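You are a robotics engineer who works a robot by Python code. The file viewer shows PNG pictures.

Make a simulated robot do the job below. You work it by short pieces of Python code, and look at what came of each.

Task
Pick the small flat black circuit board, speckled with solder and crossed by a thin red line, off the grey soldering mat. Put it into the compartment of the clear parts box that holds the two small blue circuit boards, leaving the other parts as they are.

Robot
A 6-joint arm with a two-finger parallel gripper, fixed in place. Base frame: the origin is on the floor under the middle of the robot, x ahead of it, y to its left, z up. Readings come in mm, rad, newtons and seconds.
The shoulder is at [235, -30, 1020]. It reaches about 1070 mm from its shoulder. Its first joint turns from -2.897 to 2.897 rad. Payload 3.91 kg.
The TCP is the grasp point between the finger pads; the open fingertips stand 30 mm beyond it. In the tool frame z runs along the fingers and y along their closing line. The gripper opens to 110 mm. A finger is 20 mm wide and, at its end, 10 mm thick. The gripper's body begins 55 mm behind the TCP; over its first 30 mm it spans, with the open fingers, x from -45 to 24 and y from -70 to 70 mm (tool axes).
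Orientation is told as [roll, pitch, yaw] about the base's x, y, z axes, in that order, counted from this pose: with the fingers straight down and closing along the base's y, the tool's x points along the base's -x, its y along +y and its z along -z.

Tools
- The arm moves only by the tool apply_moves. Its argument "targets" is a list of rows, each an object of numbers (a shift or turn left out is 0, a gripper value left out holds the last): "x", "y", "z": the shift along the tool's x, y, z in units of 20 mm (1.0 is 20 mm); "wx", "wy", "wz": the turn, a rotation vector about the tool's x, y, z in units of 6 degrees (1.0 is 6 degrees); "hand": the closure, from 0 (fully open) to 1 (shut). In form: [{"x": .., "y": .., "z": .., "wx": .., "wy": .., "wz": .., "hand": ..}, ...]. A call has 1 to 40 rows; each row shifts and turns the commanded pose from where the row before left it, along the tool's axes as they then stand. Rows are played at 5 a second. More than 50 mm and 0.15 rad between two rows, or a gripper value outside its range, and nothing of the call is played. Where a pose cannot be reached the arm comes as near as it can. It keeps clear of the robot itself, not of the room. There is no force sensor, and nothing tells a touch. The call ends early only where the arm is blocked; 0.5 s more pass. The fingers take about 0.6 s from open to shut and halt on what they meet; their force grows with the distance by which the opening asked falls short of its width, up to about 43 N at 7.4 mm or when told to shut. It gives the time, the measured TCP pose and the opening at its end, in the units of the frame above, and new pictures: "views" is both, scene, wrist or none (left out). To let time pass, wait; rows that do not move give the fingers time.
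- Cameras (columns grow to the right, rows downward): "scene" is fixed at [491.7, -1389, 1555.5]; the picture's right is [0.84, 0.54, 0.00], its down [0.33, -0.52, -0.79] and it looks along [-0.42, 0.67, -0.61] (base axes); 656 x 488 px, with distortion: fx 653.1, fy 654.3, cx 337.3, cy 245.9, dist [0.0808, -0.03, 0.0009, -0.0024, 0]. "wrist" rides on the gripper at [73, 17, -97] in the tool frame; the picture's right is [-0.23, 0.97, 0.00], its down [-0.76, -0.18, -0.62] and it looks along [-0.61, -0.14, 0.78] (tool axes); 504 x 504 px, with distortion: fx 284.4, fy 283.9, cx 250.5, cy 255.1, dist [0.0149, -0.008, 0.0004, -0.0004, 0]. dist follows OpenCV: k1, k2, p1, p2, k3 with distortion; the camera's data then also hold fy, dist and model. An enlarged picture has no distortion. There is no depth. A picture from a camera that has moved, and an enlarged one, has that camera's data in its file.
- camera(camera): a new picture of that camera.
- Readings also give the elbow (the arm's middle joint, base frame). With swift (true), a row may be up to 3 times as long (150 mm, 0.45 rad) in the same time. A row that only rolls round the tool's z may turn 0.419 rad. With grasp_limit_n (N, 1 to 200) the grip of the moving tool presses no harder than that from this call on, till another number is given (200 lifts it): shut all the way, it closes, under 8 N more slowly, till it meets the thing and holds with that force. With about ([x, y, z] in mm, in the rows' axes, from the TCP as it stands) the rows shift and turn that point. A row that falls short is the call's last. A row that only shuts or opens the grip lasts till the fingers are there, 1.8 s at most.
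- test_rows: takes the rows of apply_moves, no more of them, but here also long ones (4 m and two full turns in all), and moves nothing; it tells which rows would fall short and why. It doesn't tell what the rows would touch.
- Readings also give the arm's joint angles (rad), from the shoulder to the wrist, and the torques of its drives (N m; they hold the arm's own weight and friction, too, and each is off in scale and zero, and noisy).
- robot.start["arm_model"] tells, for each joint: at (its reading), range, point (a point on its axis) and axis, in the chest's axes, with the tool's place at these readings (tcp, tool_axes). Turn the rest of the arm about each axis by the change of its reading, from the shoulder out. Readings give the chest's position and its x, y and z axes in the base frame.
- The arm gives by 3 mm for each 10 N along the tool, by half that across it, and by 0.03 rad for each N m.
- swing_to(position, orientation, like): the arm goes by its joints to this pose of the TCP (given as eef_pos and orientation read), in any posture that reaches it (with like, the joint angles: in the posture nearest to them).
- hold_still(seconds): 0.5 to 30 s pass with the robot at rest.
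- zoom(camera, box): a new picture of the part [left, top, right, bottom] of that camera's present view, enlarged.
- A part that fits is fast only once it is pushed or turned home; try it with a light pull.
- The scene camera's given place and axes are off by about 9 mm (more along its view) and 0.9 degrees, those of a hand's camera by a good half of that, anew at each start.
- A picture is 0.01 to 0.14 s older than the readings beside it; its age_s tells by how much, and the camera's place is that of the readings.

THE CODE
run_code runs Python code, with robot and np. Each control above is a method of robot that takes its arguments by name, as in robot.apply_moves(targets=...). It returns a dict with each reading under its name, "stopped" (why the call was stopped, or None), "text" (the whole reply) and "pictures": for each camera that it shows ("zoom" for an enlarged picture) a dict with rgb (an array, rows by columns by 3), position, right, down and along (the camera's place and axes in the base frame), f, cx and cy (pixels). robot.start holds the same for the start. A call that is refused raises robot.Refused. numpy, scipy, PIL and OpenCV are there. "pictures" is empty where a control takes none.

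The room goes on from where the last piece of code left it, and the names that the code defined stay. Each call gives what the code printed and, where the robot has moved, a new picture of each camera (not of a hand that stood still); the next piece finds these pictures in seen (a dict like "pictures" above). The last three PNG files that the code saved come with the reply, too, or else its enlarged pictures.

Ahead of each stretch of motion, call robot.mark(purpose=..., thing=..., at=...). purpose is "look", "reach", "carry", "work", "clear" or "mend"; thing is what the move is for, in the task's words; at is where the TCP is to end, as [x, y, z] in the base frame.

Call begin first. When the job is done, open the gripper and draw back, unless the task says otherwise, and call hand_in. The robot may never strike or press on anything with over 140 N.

Request:
begin()

```text
The code runs in /workdir/runs/start0.
clock: 0.0
eef_pos: [-221.4, -534.3, 1011.7]
orientation: [0.001, 0.002, -0.001]
gripper_width: 110.1
joint angles: [2.307, 0.581, 0.0, 1.415, 0.0, 1.143, -2.307]
joint torques: [-0.92, -31.53, 3.07, -11.7, -0.44, -0.28, 0.06]
elbow: [55.5, -232.5, 1356.5]
chest position: [235.5, -0.8, 1019.9]
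chest axes: [[1.0, 0.0, 0.0], [0.0, 1.0, 0.0001], [0.0, -0.0001, 1.0]]
at 0 s; pictures: scene, wrist
```

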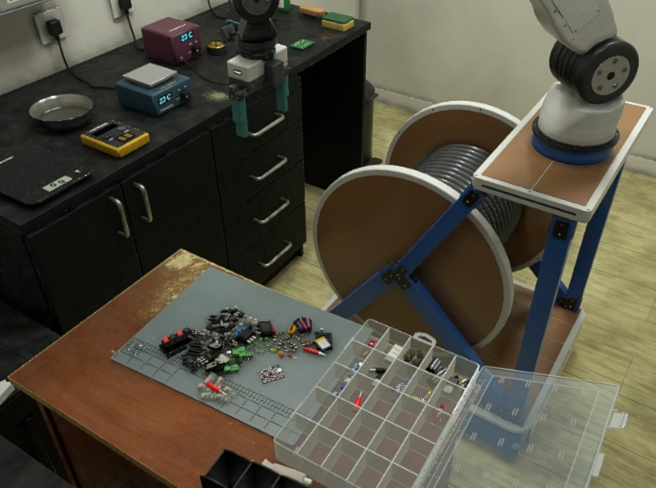

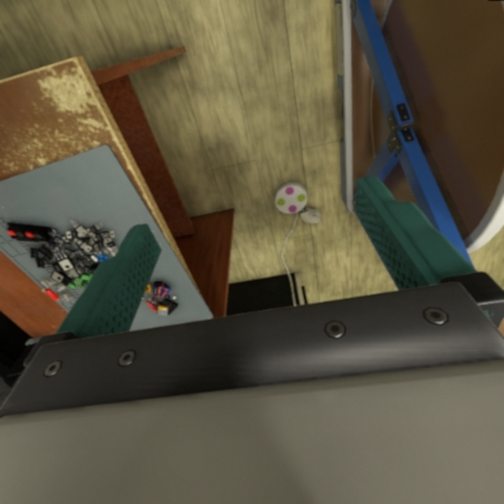

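```python
import numpy as np, cv2
from PIL import Image
print(robot.start.keys())
for k,v in robot.start.items():
    if k!='pictures': print(k, v)
for k,v in robot.start['pictures'].items():
    print(k,{a:b for a,b in v.items() if a!='rgb'})
Z={}
Z['a']=robot.zoom(camera='scene',box=[150,280,350,430])
Z['b']=robot.zoom(camera='scene',box=[270,310,500,488])
Z['c']=robot.zoom(camera='scene',box=[235,340,315,400])
for k,v in Z.items():
    print(k,{a:(b if a!='rgb' else b.shape) for a,b in v['pictures']['zoom'].items()})
```

```text
dict_keys(['stopped', 'text', 'clock', 'eef_pos', 'orientation', 'gripper_width', 'joint angles', 'joint torques', 'elbow', 'chest position', 'chest axes', 'pictures', 'arm_model'])
stopped None
text clock: 0.0
eef_pos: [-221.4, -534.3, 1011.7]
orientation: [0.001, 0.002, -0.001]
gripper_width: 110.1
joint angles: [2.307, 0.581, 0.0, 1.415, 0.0, 1.143, -2.307]
joint torques: [-0.92, -31.53, 3.07, -11.7, -0.44, -0.28, 0.06]
elbow: [55.5, -232.5, 1356.5]
chest position: [235.5, -0.8, 1019.9]
chest axes: [[1.0, 0.0, 0.0], [0.0, 1.0, 0.0001], [0.0, -0.0001, 1.0]]
clock 0.0
eef_pos [-221.4, -534.3, 1011.7]
orientation [0.001, 0.002, -0.001]
gripper_width 110.1
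joint angles [2.307, 0.581, 0.0, 1.415, 0.0, 1.143, -2.307]
joint torques [-0.92, -31.53, 3.07, -11.7, -0.44, -0.28, 0.06]
elbow [55.5, -232.5, 1356.5]
chest position [235.5, -0.8, 1019.9]
chest axes [[1.0, 0.0, 0.0], [0.0, 1.0, 0.0001], [0.0, -0.0001, 1.0]]
arm_model {'at': [2.3075, 0.58172, 0.0, 1.41494, -0.00052, 1.14406, -2.30733], 'range': [[-2.86234, 2.86234], [-1.46608, 2.05949], [0.0, 0.0], [0.03491, 2.56563], [-2.86234, 2.86234], [-2.00713, 2.00713], [-3.00197, 3.00197]], 'point': [[0.0, -29.9, -149.9], [0.0, -29.9, 0.1], [-47.7, -82.4, 107.9], [-182.1, -230.5, 336.6], [-277.7, -336.0, 317.5], [-456.6, -533.2, 196.6], [-456.7, -533.2, 126.6]], 'axis': [[0.0, -0.0001, -1.0], [0.7407, -0.6719, 0.0001], [0.0, 0.0, 0.0], [0.7407, -0.6719, 0.0001], [-0.6118, -0.6745, -0.4132], [0.7408, -0.6717, -0.0003], [-0.0008, -0.0004, -1.0]], 'slides': [False, False, False, False, False, False, False], 'tcp': [-456.8, -533.3, -8.4], 'tool_axes': [[-1.0, 0.0001, 0.0008], [0.0001, 1.0, -0.0004], [-0.0008, -0.0004, -1.0]]}
scene {'position': array([  491.7, -1389. ,  1555.5]), 'right': array([0.8438, 0.5367, 0.    ]), 'down': array([ 0.3292, -0.5176, -0.7898]), 'along': array([-0.4239,  0.6664, -0.6134]), 'f': 653.1, 'cx': 337.3, 'cy': 245.9, 'fy': 654.3, 'dist': array([ 0.0808, -0.03  ,  0.0009, -0.0024,  0.    ]), 'model': 'radial', 'age_s': 0.04}
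wrist {'position': array([-294.4, -515.8, 1108.1]), 'right': array([ 2.277e-01,  9.737e-01, -8.000e-04]), 'down': array([ 0.7628, -0.1779,  0.6217]), 'along': array([ 0.6052, -0.1421, -0.7833]), 'f': 284.4, 'cx': 250.5, 'cy': 255.1, 'fy': 283.9, 'dist': array([ 0.0149, -0.008 ,  0.0004, -0.0004,  0.    ]), 'model': 'radial', 'age_s': 0.037}
a {'position': array([  491.7, -1389. ,  1555.5]), 'right': array([0.8438, 0.5367, 0.    ]), 'down': array([ 0.3292, -0.5176, -0.7898]), 'along': array([-0.4239,  0.6664, -0.6134]), 'f': 2146.2, 'cx': 612.0, 'cy': -111.0, 'age_s': 0.04, 'rgb': (489, 656, 3)}
b {'position': array([  491.7, -1389. ,  1555.5]), 'right': array([0.8438, 0.5367, 0.    ]), 'down': array([ 0.3292, -0.5176, -0.7898]), 'along': array([-0.4239,  0.6664, -0.6134]), 'f': 1821.5, 'cx': 195.4, 'cy': -177.7, 'age_s': 0.04, 'rgb': (489, 656, 3)}
c {'position': array([  491.7, -1389. ,  1555.5]), 'right': array([0.8438, 0.5367, 0.    ]), 'down': array([ 0.3292, -0.5176, -0.7898]), 'along': array([-0.4239,  0.6664, -0.6134]), 'f': 5355.3, 'cx': 835.7, 'cy': -766.3, 'age_s': 0.04, 'rgb': (489, 656, 3)}
at 0 s; pictures: 002_zoom.png, 003_zoom.png, 004_zoom.png
```

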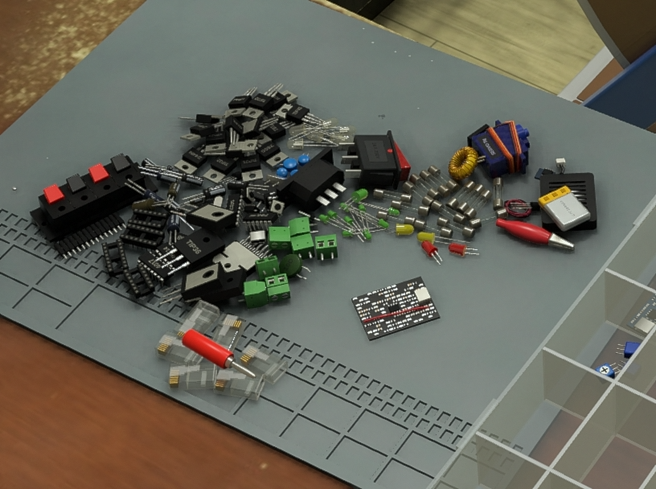

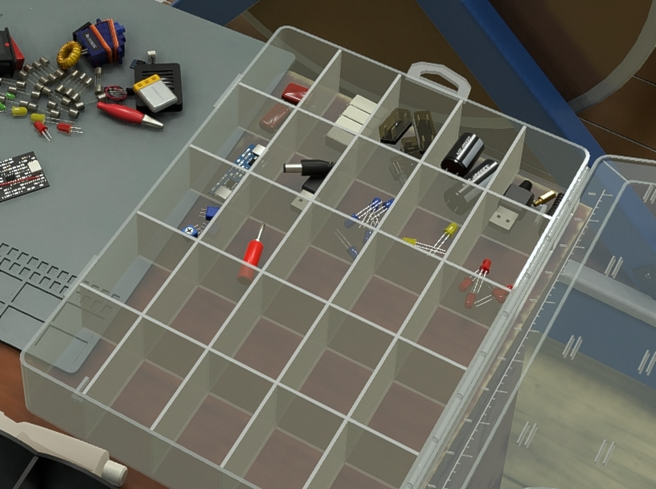

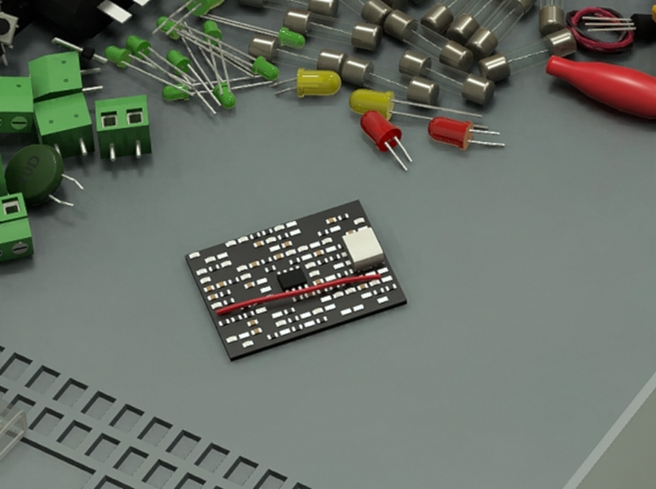

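```python
Z['d']=robot.zoom(camera='scene',box=[315,330,405,410])
Z['e']=robot.zoom(camera='scene',box=[335,350,375,385])
Z['f']=robot.zoom(camera='scene',box=[370,325,490,420])
```

```text
at 0 s; pictures: 005_zoom.png, 006_zoom.png, 007_zoom.png
```

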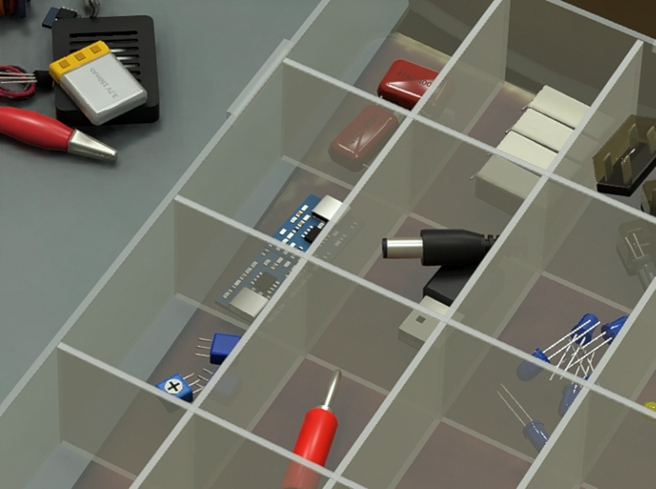

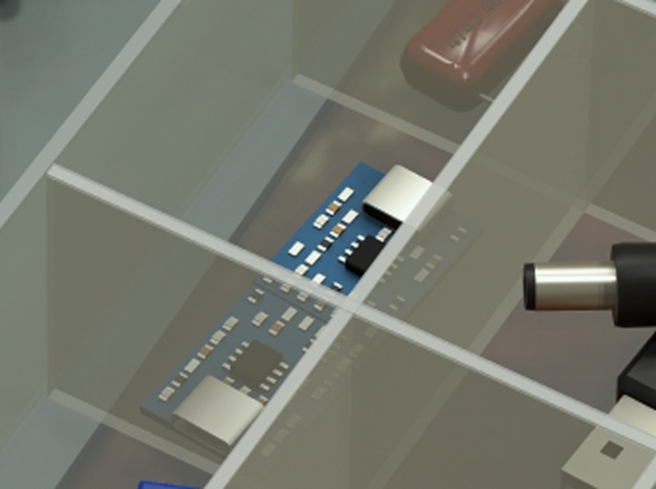

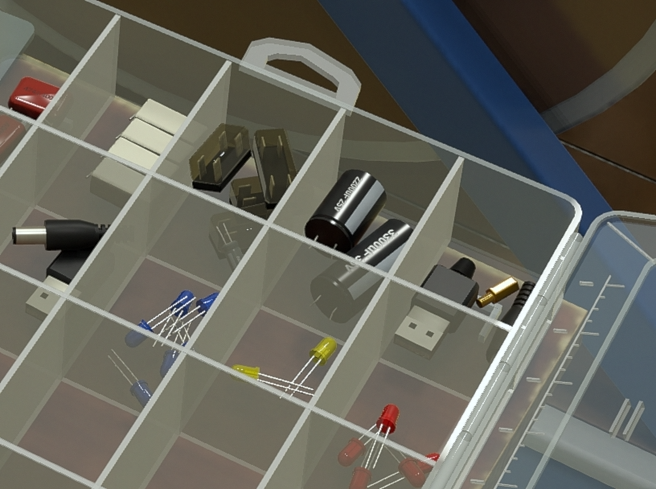

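```python
Z['g']=robot.zoom(camera='wrist',box=[0,130,200,330])
Z['h']=robot.zoom(camera='scene',box=[100,235,260,375])
Z['i']=robot.zoom(camera='wrist',box=[0,40,140,180])
```

```text
at 0 s; pictures: 008_zoom.png, 009_zoom.png, 010_zoom.png
```

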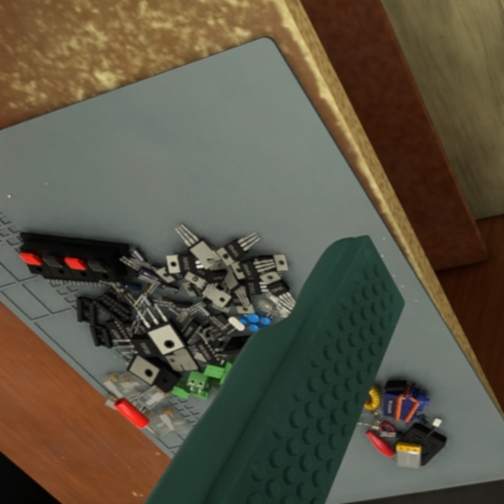

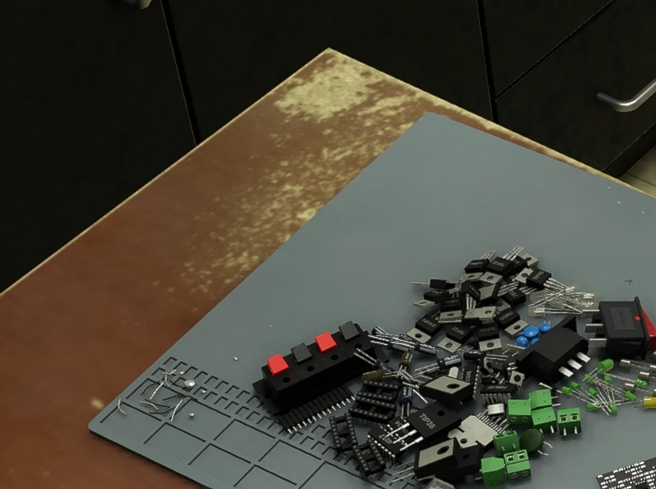

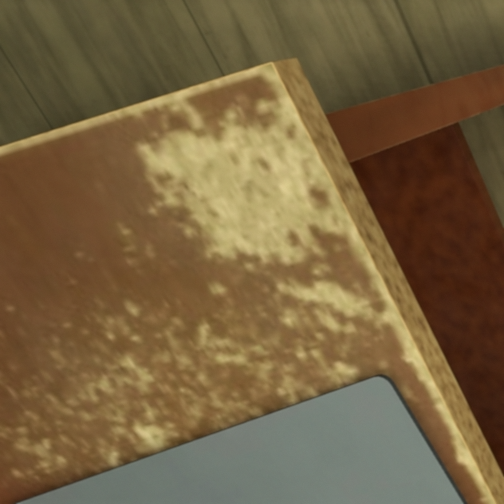

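```python
def P(k): return Z[k]['pictures']['zoom']
def ray(p,u,v):
    f=p['f']; fy=p.get('fy',f)
    if 'dist' in p and p['dist'] is not None:
        K=np.array([[f,0,p['cx']],[0,fy,p['cy']],[0,0,1]])
        x,y=cv2.undistortPoints(np.array([[[u,v]]],float),K,np.array(p['dist']))[0,0]
    else:
        x,y=(u-p['cx'])/f,(v-p['cy'])/fy
    d=np.array(p['along'])+x*np.array(p['right'])+y*np.array(p['down'])
    return np.array(p['position'],float),d/np.linalg.norm(d)
def tri(*rs):
    A=np.zeros((3,3));b=np.zeros(3)
    for o,d in rs:
        M=np.eye(3)-np.outer(d,d);A+=M;b+=M@o
    X=np.linalg.solve(A,b)
    return X,[round(float(np.linalg.norm(np.cross(X-o,d))),1) for o,d in rs]
def onz(p,u,v,z):
    o,d=ray(p,u,v); return o+d*(z-o[2])/d[2]
def proj(p,X):
    d=np.array(X,float)-p['position']; z=d@p['along']; x=d@p['right']/z; y=d@p['down']/z
    if 'dist' in p:
        k1,k2,p1,p2,k3=p['dist']; r2=x*x+y*y; s=1+k1*r2+k2*r2*r2
        x,y=x*s+2*p1*x*y+p2*(r2+2*x*x), y*s+p1*(r2+2*y*y)+2*p2*x*y
    return np.array([p['cx']+p['f']*x,p['cy']+p.get('fy',p['f'])*y])
np.set_printoptions(precision=1,suppress=True)
print('table corner',tri(ray(P('h'),329,48),ray(P('i'),274,63)))
print('mat corner',tri(ray(P('h'),428,111),ray(P('i'),385,374)))
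print('red btn1',tri(ray(P('h'),277,364),ray(P('g'),30,258)))
print('red btn2',tri(ray(P('h'),326,341),ray(P('g'),76,263)))
print('solder',tri(ray(P('h'),236,358),ray(P('g'),9,196)))
print('red plug',tri(ray(P('a'),207,348),ray(P('g'),132,413)))
print('batt',tri(ray(P('a'),565,208),ray(P('g'),408,455)))
print('red clip',tri(ray(P('a'),525,232),ray(P('g'),380,443)))
```

```text
table corner (array([-313.4, -693.9,  757. ]), [1.5, 1.5])
mat corner (array([-228.8, -707.6,  758.4]), [0.8, 0.8])
red btn1 (array([-152. , -898.4,  771.1]), [1.7, 1.7])
red btn2 (array([-143.1, -875. ,  771.3]), [1.5, 1.5])
solder (array([-183.7, -896.7,  756. ]), [1.8, 1.8])
red plug (array([ -24.7, -929.5,  765.7]), [1.4, 1.4])
batt (array([  63.9, -763.7,  762.7]), [1.6, 1.6])
red clip (array([  53. , -782.9,  756.5]), [1.1, 1.1])
at 0 s; pictures: none, as the robot has not moved
```

```python
zb=758.5
B=np.array([onz(P('c'),*uv,zb) for uv in [(185,254),(359,200),(407,302),(231,358)]])
print(B, B.mean(0)); 
for i in range(4):
    e=B[(i+1)%4]-B[i]; print(np.linalg.norm(e), np.degrees(np.arctan2(e[1],e[0])))
# vertical edges of the box: top and bottom
for name,p,t,b in [('nearleft',P('e'),(50,171),(52,394)),('farleft',P('d'),(286,60),(283,157)),('next',P('d'),(59,345),(63,441))]:
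    Xb=onz(p,*b,758); o,d=ray(p,*t)
    s=((Xb-o)[:2]@d[:2])/(d[:2]@d[:2]); print(name,Xb,o+s*d)
for zt in [795,800]:
    C=np.array([onz(P('d'),*uv,zt) for uv in [(286,60),(413,114),(309,257),(176,198)]])
    print(C,C.mean(0))
    for i in range(4):
        e=C[(i+1)%4]-C[i]; print(np.linalg.norm(e), np.degrees(np.arctan2(e[1],e[0])))
```

```text
[[   7.9 -864.6  758.5]
 [  28.2 -835.2  758.5]
 [  51.5 -851.2  758.5]
 [  31.4 -880.5  758.5]] [  29.7 -857.9  758.5]
35.743619103933035 55.37590397742328
28.314986796062716 -34.466267342808784
35.55678931747575 -124.5750329457626
28.34656429745941 145.9112223716567
nearleft [ 120.1 -810.2  758. ] [ 120.  -810.3  794.6]
farleft [ 118.4 -755.1  758. ] [ 118.6 -755.   794.7]
next [ 121.6 -864.5  758. ] [ 121.3 -864.7  794. ]
[[ 118.8 -755.3  795. ]
 [ 156.1 -754.1  795. ]
 [ 158.3 -809.3  795. ]
 [ 120.3 -810.6  795. ]] [ 138.4 -782.3  795. ]
37.32304175736119 1.8338555731312323
55.27200499985008 -87.65849842429604
38.06949212706946 -177.99570450806175
55.38367645147508 91.56842335265206
[[ 121.2 -759.4  800. ]
 [ 158.3 -758.2  800. ]
 [ 160.5 -813.1  800. ]
 [ 122.7 -814.4  800. ]] [ 140.7 -786.3  800. ]
37.07765686743778 1.833855573131435
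54.90861246204706 -87.65849842429607
37.819199608153816 -177.99570450806175
55.01954971609388 91.56842335265209
at 0 s; pictures: none, as the robot has not moved
```

```python
Z['j']=robot.zoom(camera='scene',box=[205,55,325,145])
Z['k']=robot.zoom(camera='wrist',box=[40,205,190,355])
Z['l']=robot.zoom(camera='wrist',box=[335,155,495,315])
```

```text
at 0 s; pictures: 011_zoom.png, 012_zoom.png, 013_zoom.png
```

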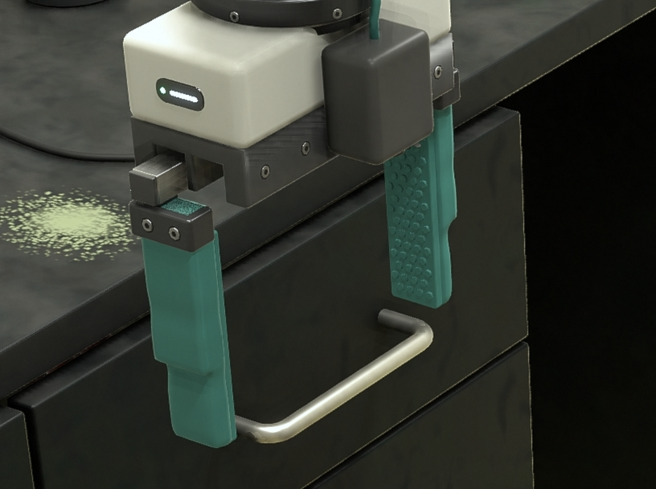

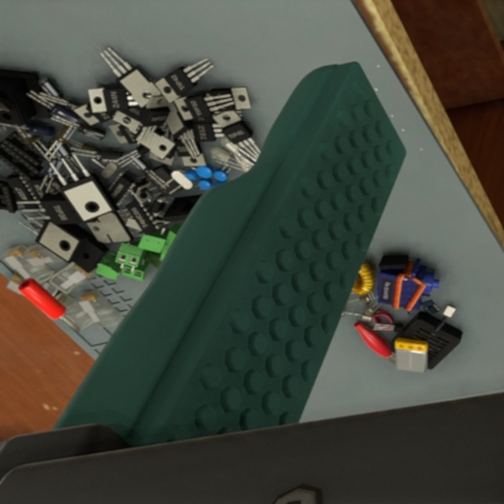

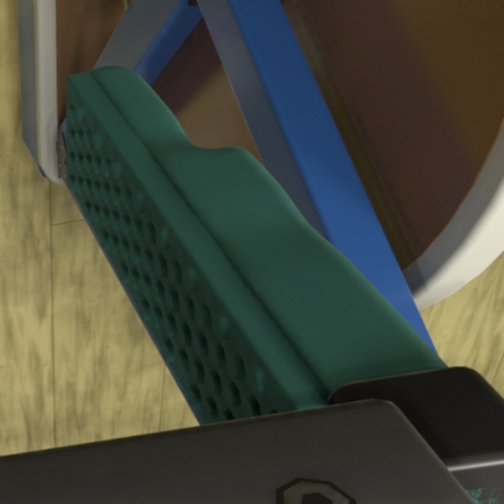

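```python
from scipy.spatial.transform import Rotation as Rot
R0=np.diag([-1.,1,-1])
def Rof(o): return Rot.from_euler('xyz',o).as_matrix()@R0
st=robot.start
Rt=Rof(st['orientation']); pt=np.array(st['eef_pos'])
def ontool(p,u,v,ax,val,Rt=Rt,pt=pt):
    o,d=ray(p,u,v); o=Rt.T@(o-pt); d=Rt.T@d
    return o+d*(val-o[ax])/d[ax]
for uv in [(67,76),(92,69),(120,67),(135,72),(165,110),(190,143),(225,148),(245,150),(275,185),(305,222),(370,285),(440,358),(270,372),(300,408)]:
    print('R',uv,ontool(P('l'),*uv,0,10))
for uv in [(358,63),(335,65),(312,70),(290,97),(268,135),(250,170),(203,195),(170,245),(130,310),(57,425)]:
    print('L',uv,ontool(P('k'),*uv,0,10))
print('inner face L', ontool(P('k'),358,63,1,-55), ontool(P('k'),406,152,1,-55),ontool(P('k'),298,420,1,-55))
print('inner face R', ontool(P('l'),67,78,1,55), ontool(P('l'),64,180,1,55),ontool(P('l'),200,422,1,55))
Z['m']=robot.zoom(camera='scene',box=[330,332,385,382])
Z['n']=robot.zoom(camera='scene',box=[225,85,265,145])
```

```text
R (67, 76) [10.  52.8 26.8]
R (92, 69) [10.  56.5 27.4]
R (120, 67) [10.  60.1 26.2]
R (135, 72) [10.  61.3 23.8]
R (165, 110) [10.  61.1 11.9]
R (190, 143) [10.  60.8  2.9]
R (225, 148) [10.  63.9  0.3]
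R (245, 150) [10.  65.6 -0.9]
R (275, 185) [10.  65.4 -9. ]
R (305, 222) [ 10.   65.1 -16.5]
R (370, 285) [ 10.   65.6 -27.7]
R (440, 358) [ 10.   65.8 -38.3]
R (270, 372) [ 10.   52.7 -36.8]
R (300, 408) [ 10.   53.  -41.4]
L (358, 63) [ 10.  -49.8  25.7]
L (335, 65) [ 10.  -53.8  26.6]
L (312, 70) [ 10.  -57.6  26.5]
L (290, 97) [ 10.  -58.7  19.6]
L (268, 135) [ 10.  -58.5  10.2]
L (250, 170) [ 10.  -58.    2.3]
L (203, 195) [ 10.  -63.2  -1.4]
L (170, 245) [ 10.  -63.4 -10.8]
L (130, 310) [ 10.  -63.2 -21.6]
L (57, 425) [ 10.  -63.1 -37.3]
inner face L [  5.2 -55.   35. ] [-13.5 -55.   35. ] [-13.4 -55.  -21. ]
inner face R [ 5.7 55.  34.6] [-13.9  55.   36.5] [-14.   55.  -20.5]
at 0 s; pictures: 014_zoom.png, 015_zoom.png
```

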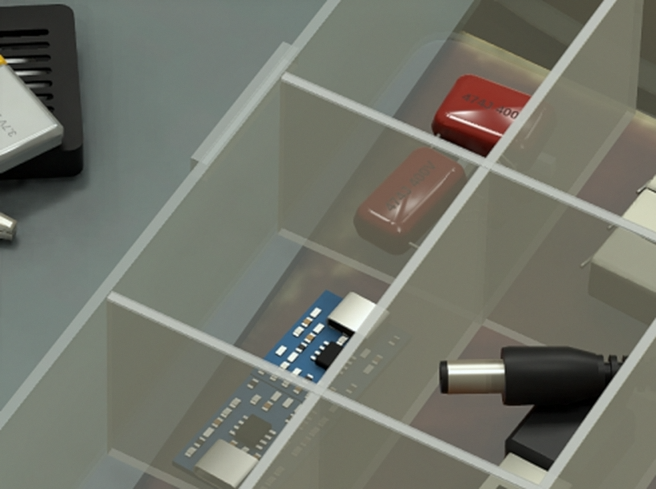

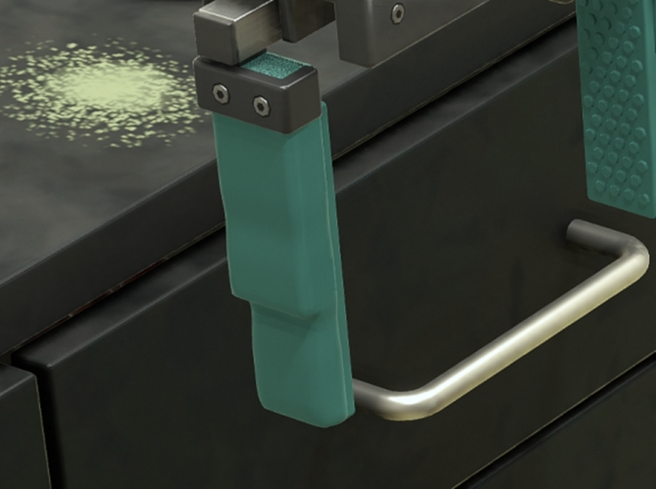

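```python
def rectify(p,c,z,size=(80,80),s=10,ang=0):
    W,H=int(size[0]*s),int(size[1]*s)
    a=np.radians(ang); ex=np.array([np.cos(a),np.sin(a),0]); ey=np.array([-np.sin(a),np.cos(a),0])
    uu,vv=np.meshgrid((np.arange(W)-W/2)/s,-(np.arange(H)-H/2)/s)
    X=np.array([c[0],c[1],z])+uu[...,None]*ex+vv[...,None]*ey
    d=X-p['position']; zz=d@p['along']; x=d@p['right']/zz; y=d@p['down']/zz
    if 'dist' in p:
        k1,k2,p1,p2,k3=p['dist']; r2=x*x+y*y; q=1+k1*r2+k2*r2*r2
        x,y=x*q+2*p1*x*y+p2*(r2+2*x*x), y*q+p1*(r2+2*y*y)+2*p2*x*y
    return cv2.remap(np.ascontiguousarray(p['rgb']),(p['cx']+p['f']*x).astype('f4'),(p['cy']+p.get('fy',p['f'])*y).astype('f4'),cv2.INTER_CUBIC)
def grid(im,s=10,step=10):
    im=im.copy();H,W=im.shape[:2]
    for k in range(-20,21):
        u=int(W/2+k*step*s); v=int(H/2+k*step*s)
        cv2.line(im,(u,0),(u,12),(255,255,0),1);cv2.line(im,(0,v),(12,v),(255,255,0),1)
    cv2.drawMarker(im,(W//2,H//2),(255,0,255),cv2.MARKER_CROSS,14,1)
    return im
im=rectify(P('m'),(138.4,-782.3),795,ang=1.9); Image.fromarray(grid(im)).save('r1.png')
g=im.astype(float).mean(2)
def edges(prof,s=10):
    d=np.gradient(cv2.GaussianBlur(prof[None],(0,0),1)[0]); from scipy.signal import find_peaks
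    return [(round((i-len(prof)/2)/s,1),round(d[i],1)) for i in find_peaks(abs(d),height=2)[0]]
print('x',edges(g[150:250].mean(0))); print('x',edges(g[560:650].mean(0))); print('y',edges(g[:,240:330].mean(1)));print('y',edges(g[:,480:560].mean(1)))
im=rectify(P('c'),(29.7,-857.9),758.5,size=(80,80),ang=55.4); Image.fromarray(grid(im)).save('r2.png')
im=rectify(P('m'),(138.4,-782.3),760,ang=1.9); Image.fromarray(grid(im)).save('r3.png')
```

```text
x [(np.float64(-23.0), np.float64(9.8)), (np.float64(-21.4), np.float64(2.3)), (np.float64(-20.9), np.float64(3.2)), (np.float64(-20.0), np.float64(-4.0)), (np.float64(-19.4), np.float64(-10.5)), (np.float64(0.9), np.float64(-2.3)), (np.float64(13.6), np.float64(2.0)), (np.float64(14.4), np.float64(-5.1)), (np.float64(17.8), np.float64(23.3)), (np.float64(19.5), np.float64(-17.3)), (np.float64(34.0), np.float64(-2.4))]
x [(np.float64(-21.5), np.float64(9.5)), (np.float64(-19.5), np.float64(-10.5)), (np.float64(2.3), np.float64(-7.6)), (np.float64(9.1), np.float64(7.8)), (np.float64(9.4), np.float64(8.2)), (np.float64(10.0), np.float64(-9.3)), (np.float64(10.4), np.float64(-10.0)), (np.float64(11.3), np.float64(8.7)), (np.float64(11.7), np.float64(9.9)), (np.float64(12.3), np.float64(-11.8)), (np.float64(12.7), np.float64(-8.3)), (np.float64(14.2), np.float64(5.6)), (np.float64(15.1), np.float64(-12.9)), (np.float64(16.1), np.float64(7.0)), (np.float64(17.1), np.float64(-9.1)), (np.float64(17.6), np.float64(36.7)), (np.float64(19.4), np.float64(-17.1)), (np.float64(32.3), np.float64(3.1)), (np.float64(33.8), np.float64(-7.5))]
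y [(np.float64(-28.5), np.float64(11.3)), (np.float64(-26.8), np.float64(-11.2)), (np.float64(26.6), np.float64(11.2)), (np.float64(28.3), np.float64(-12.1))]
y [(np.float64(-36.0), np.float64(2.8)), (np.float64(-33.9), np.float64(21.5)), (np.float64(-33.3), np.float64(-29.0)), (np.float64(-31.5), np.float64(-3.6)), (np.float64(-28.3), np.float64(29.5)), (np.float64(-26.6), np.float64(-11.2)), (np.float64(-8.9), np.float64(5.8)), (np.float64(-8.3), np.float64(-6.7)), (np.float64(1.5), np.float64(6.7)), (np.float64(3.1), np.float64(-6.1)), (np.float64(7.6), np.float64(8.8)), (np.float64(13.2), np.float64(4.4)), (np.float64(14.3), np.float64(-16.9)), (np.float64(15.1), np.float64(-4.4)), (np.float64(15.6), np.float64(10.2)), (np.float64(17.0), np.float64(4.6)), (np.float64(17.6), np.float64(-8.9)), (np.float64(18.1), np.float64(8.6)), (np.float64(19.1), np.float64(-5.8)), (np.float64(19.6), np.float64(7.5)), (np.float64(20.1), np.float64(-9.2)), (np.float64(20.6), np.float64(5.3)), (np.float64(21.5), np.float64(-4.8)), (np.float64(22.0), np.float64(9.0)), (np.float64(22.5), np.float64(-6.0)), (np.float64(23.0), np.float64(6.6)), (np.float64(24.7), np.float64(-8.2)), (np.float64(25.5), np.float64(8.7)), (np.float64(26.2), np.float64(-3.5)), (np.float64(26.8), np.float64(12.7)), (np.float64(28.5), np.float64(-11.9)), (np.float64(29.8), np.float64(-3.5)), (np.float64(30.9), np.float64(2.6)), (np.float64(32.2), np.float64(2.4)), (np.float64(32.7), np.float64(-2.2)), (np.float64(33.1), np.float64(-3.0)), (np.float64(33.6), np.float64(3.5)), (np.float64(35.0), np.float64(2.4)), (np.float64(35.3), np.float64(-3.1)), (np.float64(37.4), np.float64(-3.6)), (np.float64(38.0), np.float64(3.7)), (np.float64(38.5), np.float64(-2.0)), (np.float64(39.7), np.float64(-2.7))]
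at 0 s; pictures: r1.png, r2.png, r3.png
```

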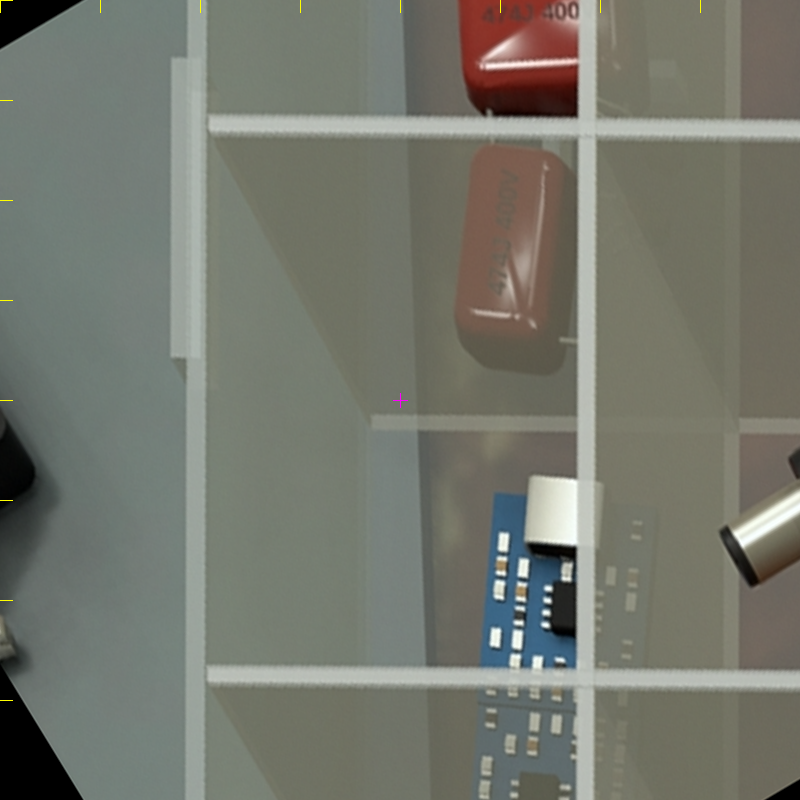

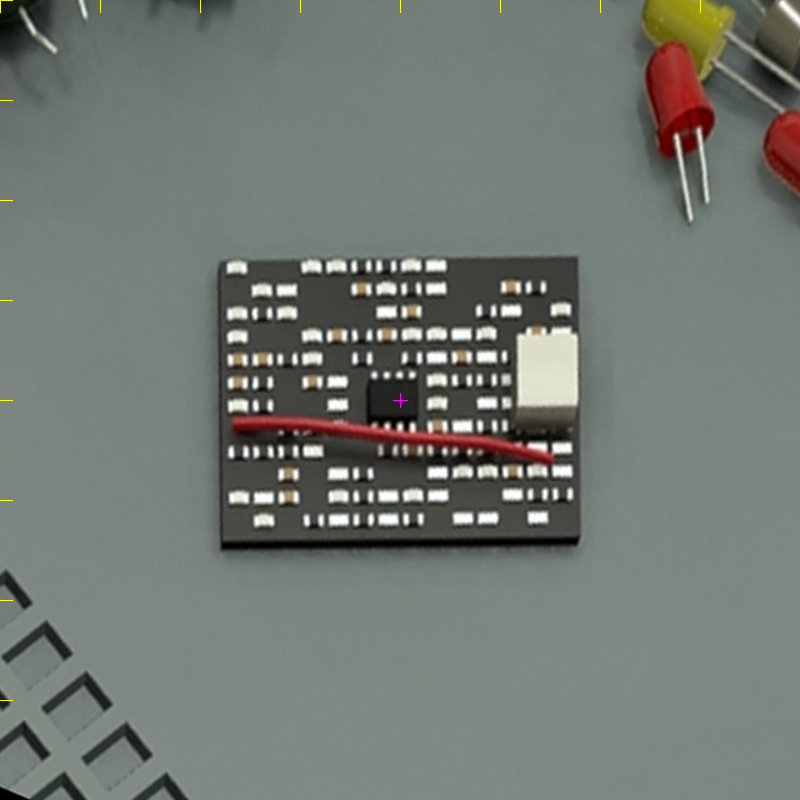

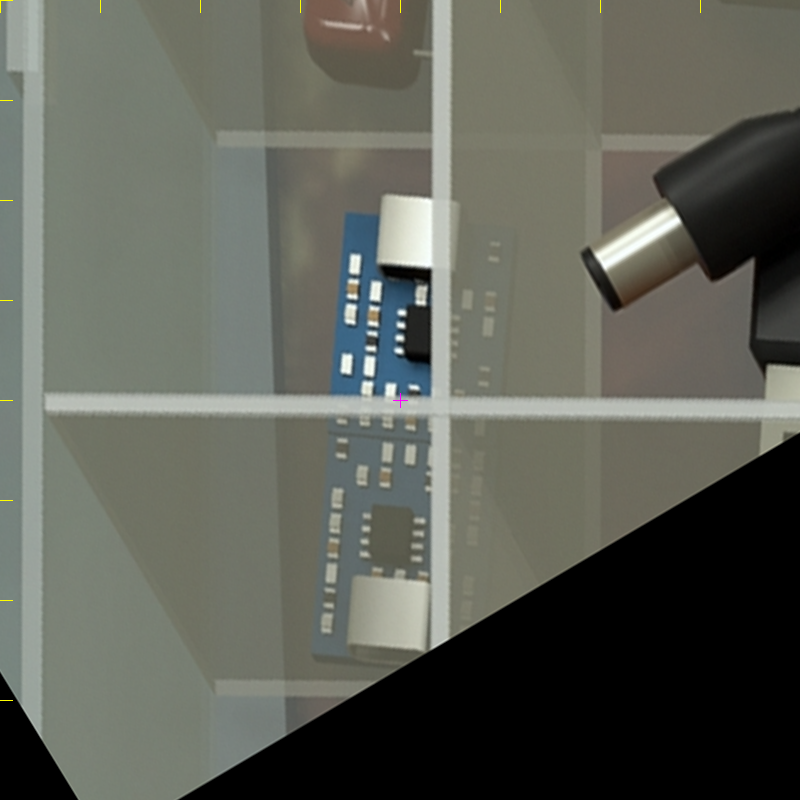

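```python
print('reel hub',tri(ray(st['pictures']['scene'],399,275),ray(st['pictures']['wrist'],400,128)))
cmd={'p':np.array(st['eef_pos'],float),'R':Rof(st['orientation']),'h':0.0}
def Ryp(yaw,pitch=0,roll=0):
    return (Rot.from_euler('z',yaw,degrees=True)*Rot.from_euler('y',pitch,degrees=True)*Rot.from_euler('x',roll,degrees=True)).as_matrix()@R0
def rows_for(poses):
    p,R=cmd['p'].copy(),cmd['R'].copy(); rows=[]
    for q,Q,h in poses:
        d=R.T@(q-p)/20; w=Rot.from_matrix(R.T@Q).as_rotvec()/np.radians(6)
        r=dict(x=float(d[0]),y=float(d[1]),z=float(d[2]),wx=float(w[0]),wy=float(w[1]),wz=float(w[2]))
        if h is not None: r['hand']=float(h)
        rows.append(r); p,R=q,Q
    return rows
def ease(t): return 0.5-0.5*np.cos(np.pi*t)
def path(p1,R1,n,h1=None,ctrl=(),rot_span=(0,1)):
    pts=[cmd['p']]+[np.array(c,float) for c in ctrl]+[np.array(p1,float)]
    rv=Rot.from_matrix(cmd['R'].T@R1).as_rotvec(); out=[]
    for i in range(1,n+1):
        t=i/n; s=ease(t); q=list(pts)
        while len(q)>1: q=[a*(1-s)+b*s for a,b in zip(q[:-1],q[1:])]
        sr=ease(np.clip((t-rot_span[0])/(rot_span[1]-rot_span[0]),0,1))
        out.append((q[0],cmd['R']@Rot.from_rotvec(rv*sr).as_matrix(),None if h1 is None else cmd['h']+(h1-cmd['h'])*t))
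    return out
LOG=[]
def go(poses,views='both',**kw):
    r=robot.apply_moves(targets=rows_for(poses),views=views,**kw)
    cmd['p'],cmd['R']=poses[-1][0].copy(),poses[-1][1].copy()
    if poses[-1][2] is not None: cmd['h']=poses[-1][2]
    LOG.append(r); print(r['text'])
    print('err pos',np.round(np.array(r['eef_pos'])-cmd['p'],2),'err rot deg',np.round(np.degrees(Rot.from_matrix(Rof(r['orientation'])@cmd['R'].T).as_rotvec()),2))
    return r
np.set_printoptions(precision=2,suppress=True)
A1=np.array([22,-848,880.])
ps=path(A1,Ryp(55.4),16,h1=1-46/110,ctrl=[(-40,-768,985)])
print(robot.test_rows(targets=rows_for(ps))['text'])
print([round(20*np.linalg.norm([r['x'],r['y'],r['z']]),1) for r in rows_for(ps)])
ps2=ps+[(np.array([29.7,-857.9,787]),Ryp(55.4),None),(np.array([29.7,-857.9,850]),Ryp(55.4),None),(np.array([130,-782,850]),Ryp(1.7,-15),None),(np.array([130,-782,800]),Ryp(1.7,-15),None)]
print(robot.test_rows(targets=rows_for(ps2))['text'])
```

```text
reel hub (array([ -59.6, -242. ,  474.9]), [7.8, 7.8])
every row is in reach
[np.float64(5.7), np.float64(16.7), np.float64(26.4), np.float64(34.3), np.float64(39.9), np.float64(43.0), np.float64(43.7), np.float64(42.3), np.float64(39.3), np.float64(35.1), np.float64(30.2), np.float64(24.9), np.float64(19.5), np.float64(14.0), np.float64(8.4), np.float64(2.8)]
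every row is in reach
at 0 s; pictures: scene, wrist
```

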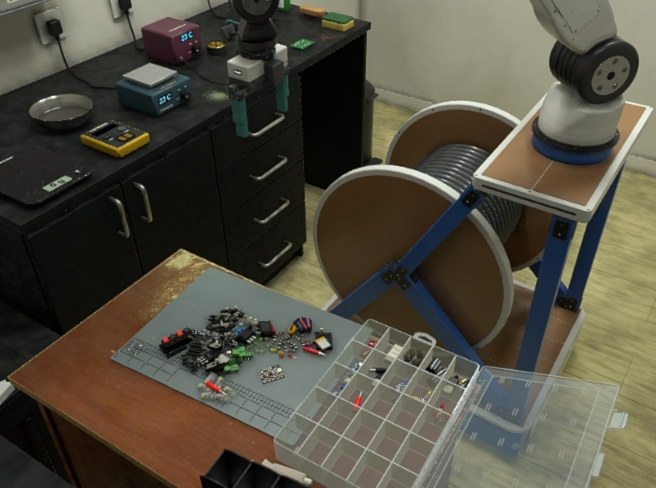

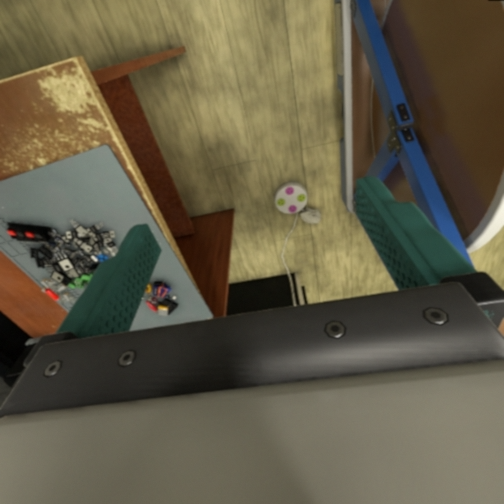

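```python
Z['w0L']=robot.zoom(camera='wrist',box=[110,205,180,275])
Z['w0R']=robot.zoom(camera='wrist',box=[330,160,400,230])
Z['s0']=robot.zoom(camera='scene',box=[225,90,300,146])
```

```text
at 0 s; pictures: 019_zoom.png, 020_zoom.png, 021_zoom.png
```

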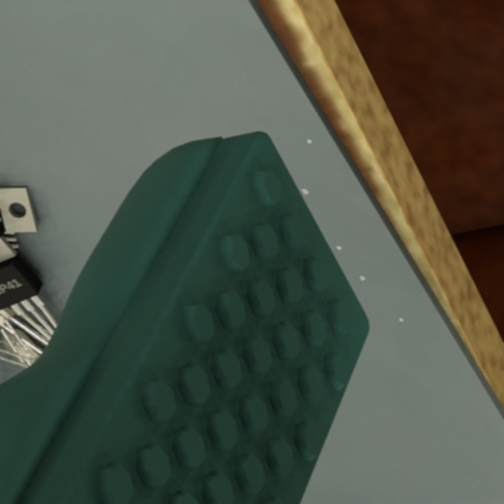

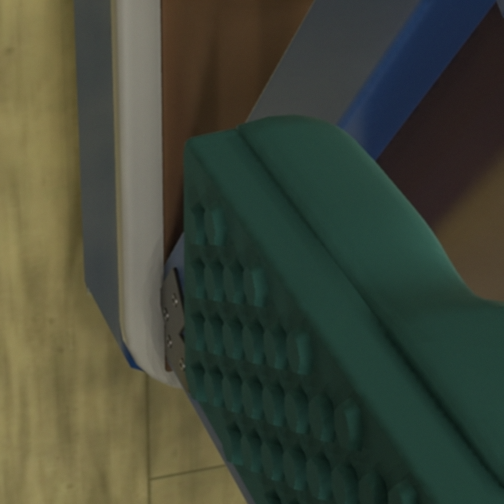

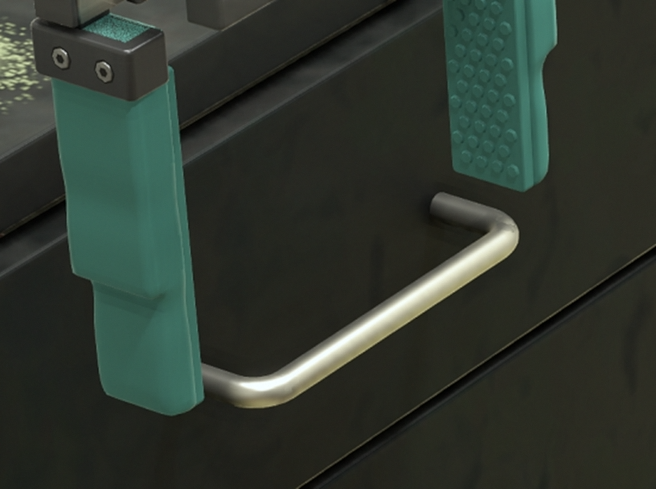

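```python
robot.mark(purpose='reach',thing='small flat black circuit board',at=[29.7,-857.9,787.5])
A1=np.array([26,-854,865.])
r1=go(path(A1,Ryp(55.4),16,h1=1-46/110,ctrl=[(-10,-807,965)]))
```

```text
clock: 3.7
eef_pos: [25.2, -854.2, 865.8]
orientation: [-0.007, -0.001, 0.964]
gripper_width: 46.1
joint angles: [1.822, 1.244, 0.0, 0.534, 0.007, 1.363, -2.786]
joint torques: [-1.83, -41.64, 2.9, -12.14, -0.47, -0.25, 0.15]
elbow: [132.4, -435.6, 1116.2]
joints allow a turn about the tool's z of: [5.76, -0.175]
chest position: [235.6, -0.9, 1019.9]
chest axes: [[1.0, 0.0, -0.0001], [0.0, 1.0, 0.0002], [0.0001, -0.0002, 1.0]]
err pos [-0.8 -0.2  0.8] err rot deg [-0.18 -0.36 -0.17]
at 4 s; pictures: scene, wrist
```

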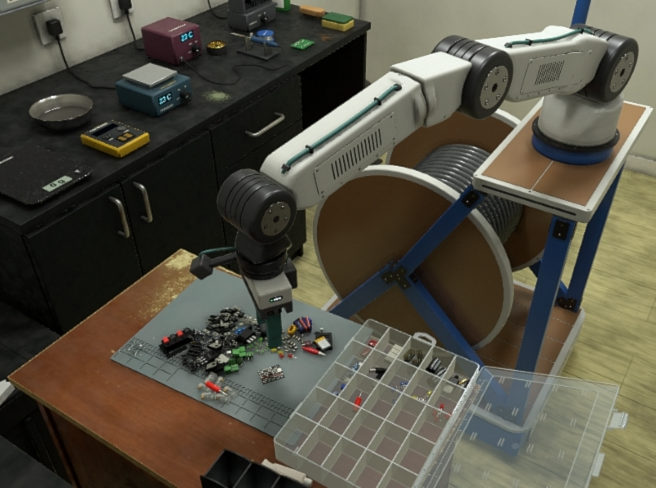

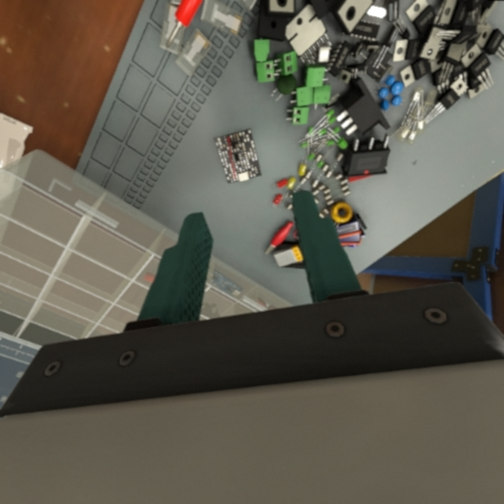

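```python
Z['w1b']=robot.zoom(camera='wrist',box=[195,112,280,197])
Z['w1f']=robot.zoom(camera='wrist',box=[170,150,330,310])
Z['s1']=robot.zoom(camera='scene',box=[235,325,315,385])
```

```text
at 4 s; pictures: 024_zoom.png, 025_zoom.png, 026_zoom.png
```

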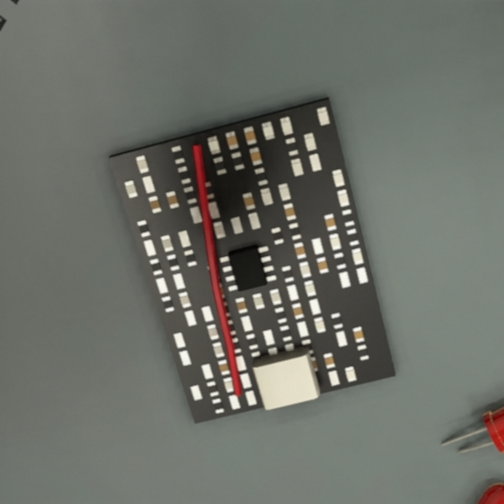

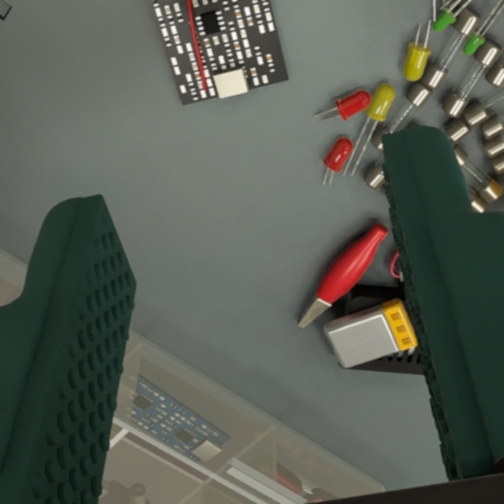

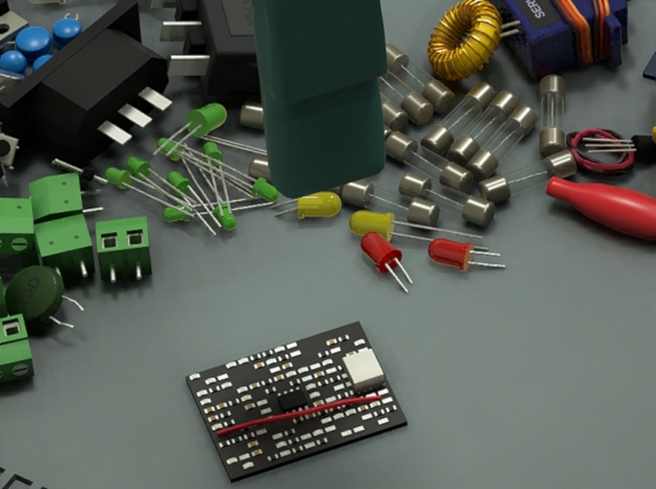

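```python
Z['w1x']=robot.zoom(camera='wrist',box=[0,140,200,340])
Z['w1y']=robot.zoom(camera='wrist',box=[190,220,300,330])
Z['w1p']=robot.zoom(camera='wrist',box=[240,10,480,250])
```

```text
at 4 s; pictures: 027_zoom.png, 028_zoom.png, 029_zoom.png
```

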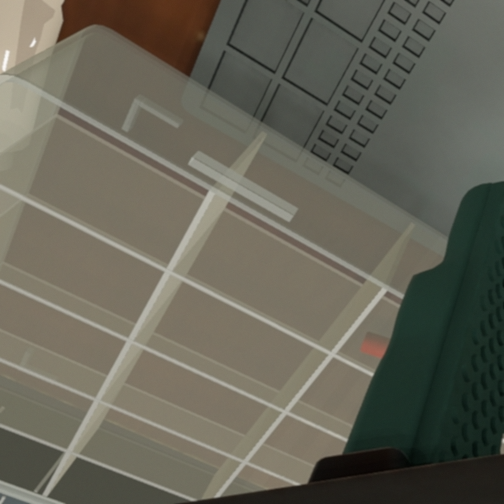

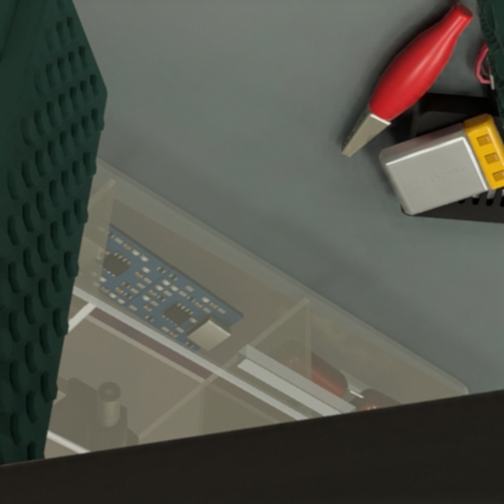

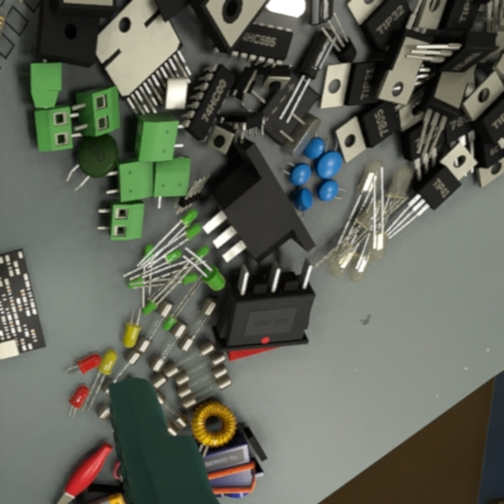

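```python
def crops(items,fn,r=14,s=7,cols=5):
    tiles=[]
    for k,(u,v) in items:
        im=P(k)['rgb']
        M=np.array([[s,0,(r-u)*s],[0,s,(r-v)*s]],float)
        t=cv2.warpAffine(np.ascontiguousarray(im),M,(2*r*s,2*r*s),flags=cv2.INTER_CUBIC).astype(float)
        lo,hi=np.percentile(t,0.5),np.percentile(t,99.9); t=(np.clip((t-lo)/(hi-lo+1),0,1)**0.75*255).astype('u1')
        cv2.drawMarker(t,(r*s,r*s),(255,0,255),cv2.MARKER_CROSS,12,1)
        cv2.putText(t,f'{k} {u:.1f},{v:.1f}',(2,12),0,0.42,(255,255,0),1)
        t[-1]=255;t[:,-1]=255
        tiles.append(t)
    while len(tiles)%cols: tiles.append(np.zeros_like(tiles[0]))
    Image.fromarray(np.vstack([np.hstack(tiles[i:i+cols]) for i in range(0,len(tiles),cols)])).save(fn)
crops([('c',(185,254)),('c',(359,200)),('c',(407,302)),('c',(231,358)),('w0L',(265,130)),
('w1b',(329,100)),('w1b',(395,376)),('w1b',(196,422)),('w1b',(109,158)),('w0L',(370,323)),
('w0R',(185,139)),('w0R',(185,390)),('w1f',(102,194)),('w1f',(136,283)),('w1f',(383,135)),
('s0',(452,169)),('s0',(526,193)),('s0',(204,402)),('s1',(274,195)),('s1',(384,175))],'c1.png')
Image.fromarray(cv2.resize(P('a')['rgb'][20:140,350:470],None,fx=6,fy=6,interpolation=cv2.INTER_CUBIC)).save('c2.png')
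Image.fromarray(cv2.resize(P('w1p')['rgb'][300:420,384:504],None,fx=6,fy=6,interpolation=cv2.INTER_CUBIC)).save('c3.png')
```

```text
at 4 s; pictures: c1.png, c2.png, c3.png
```

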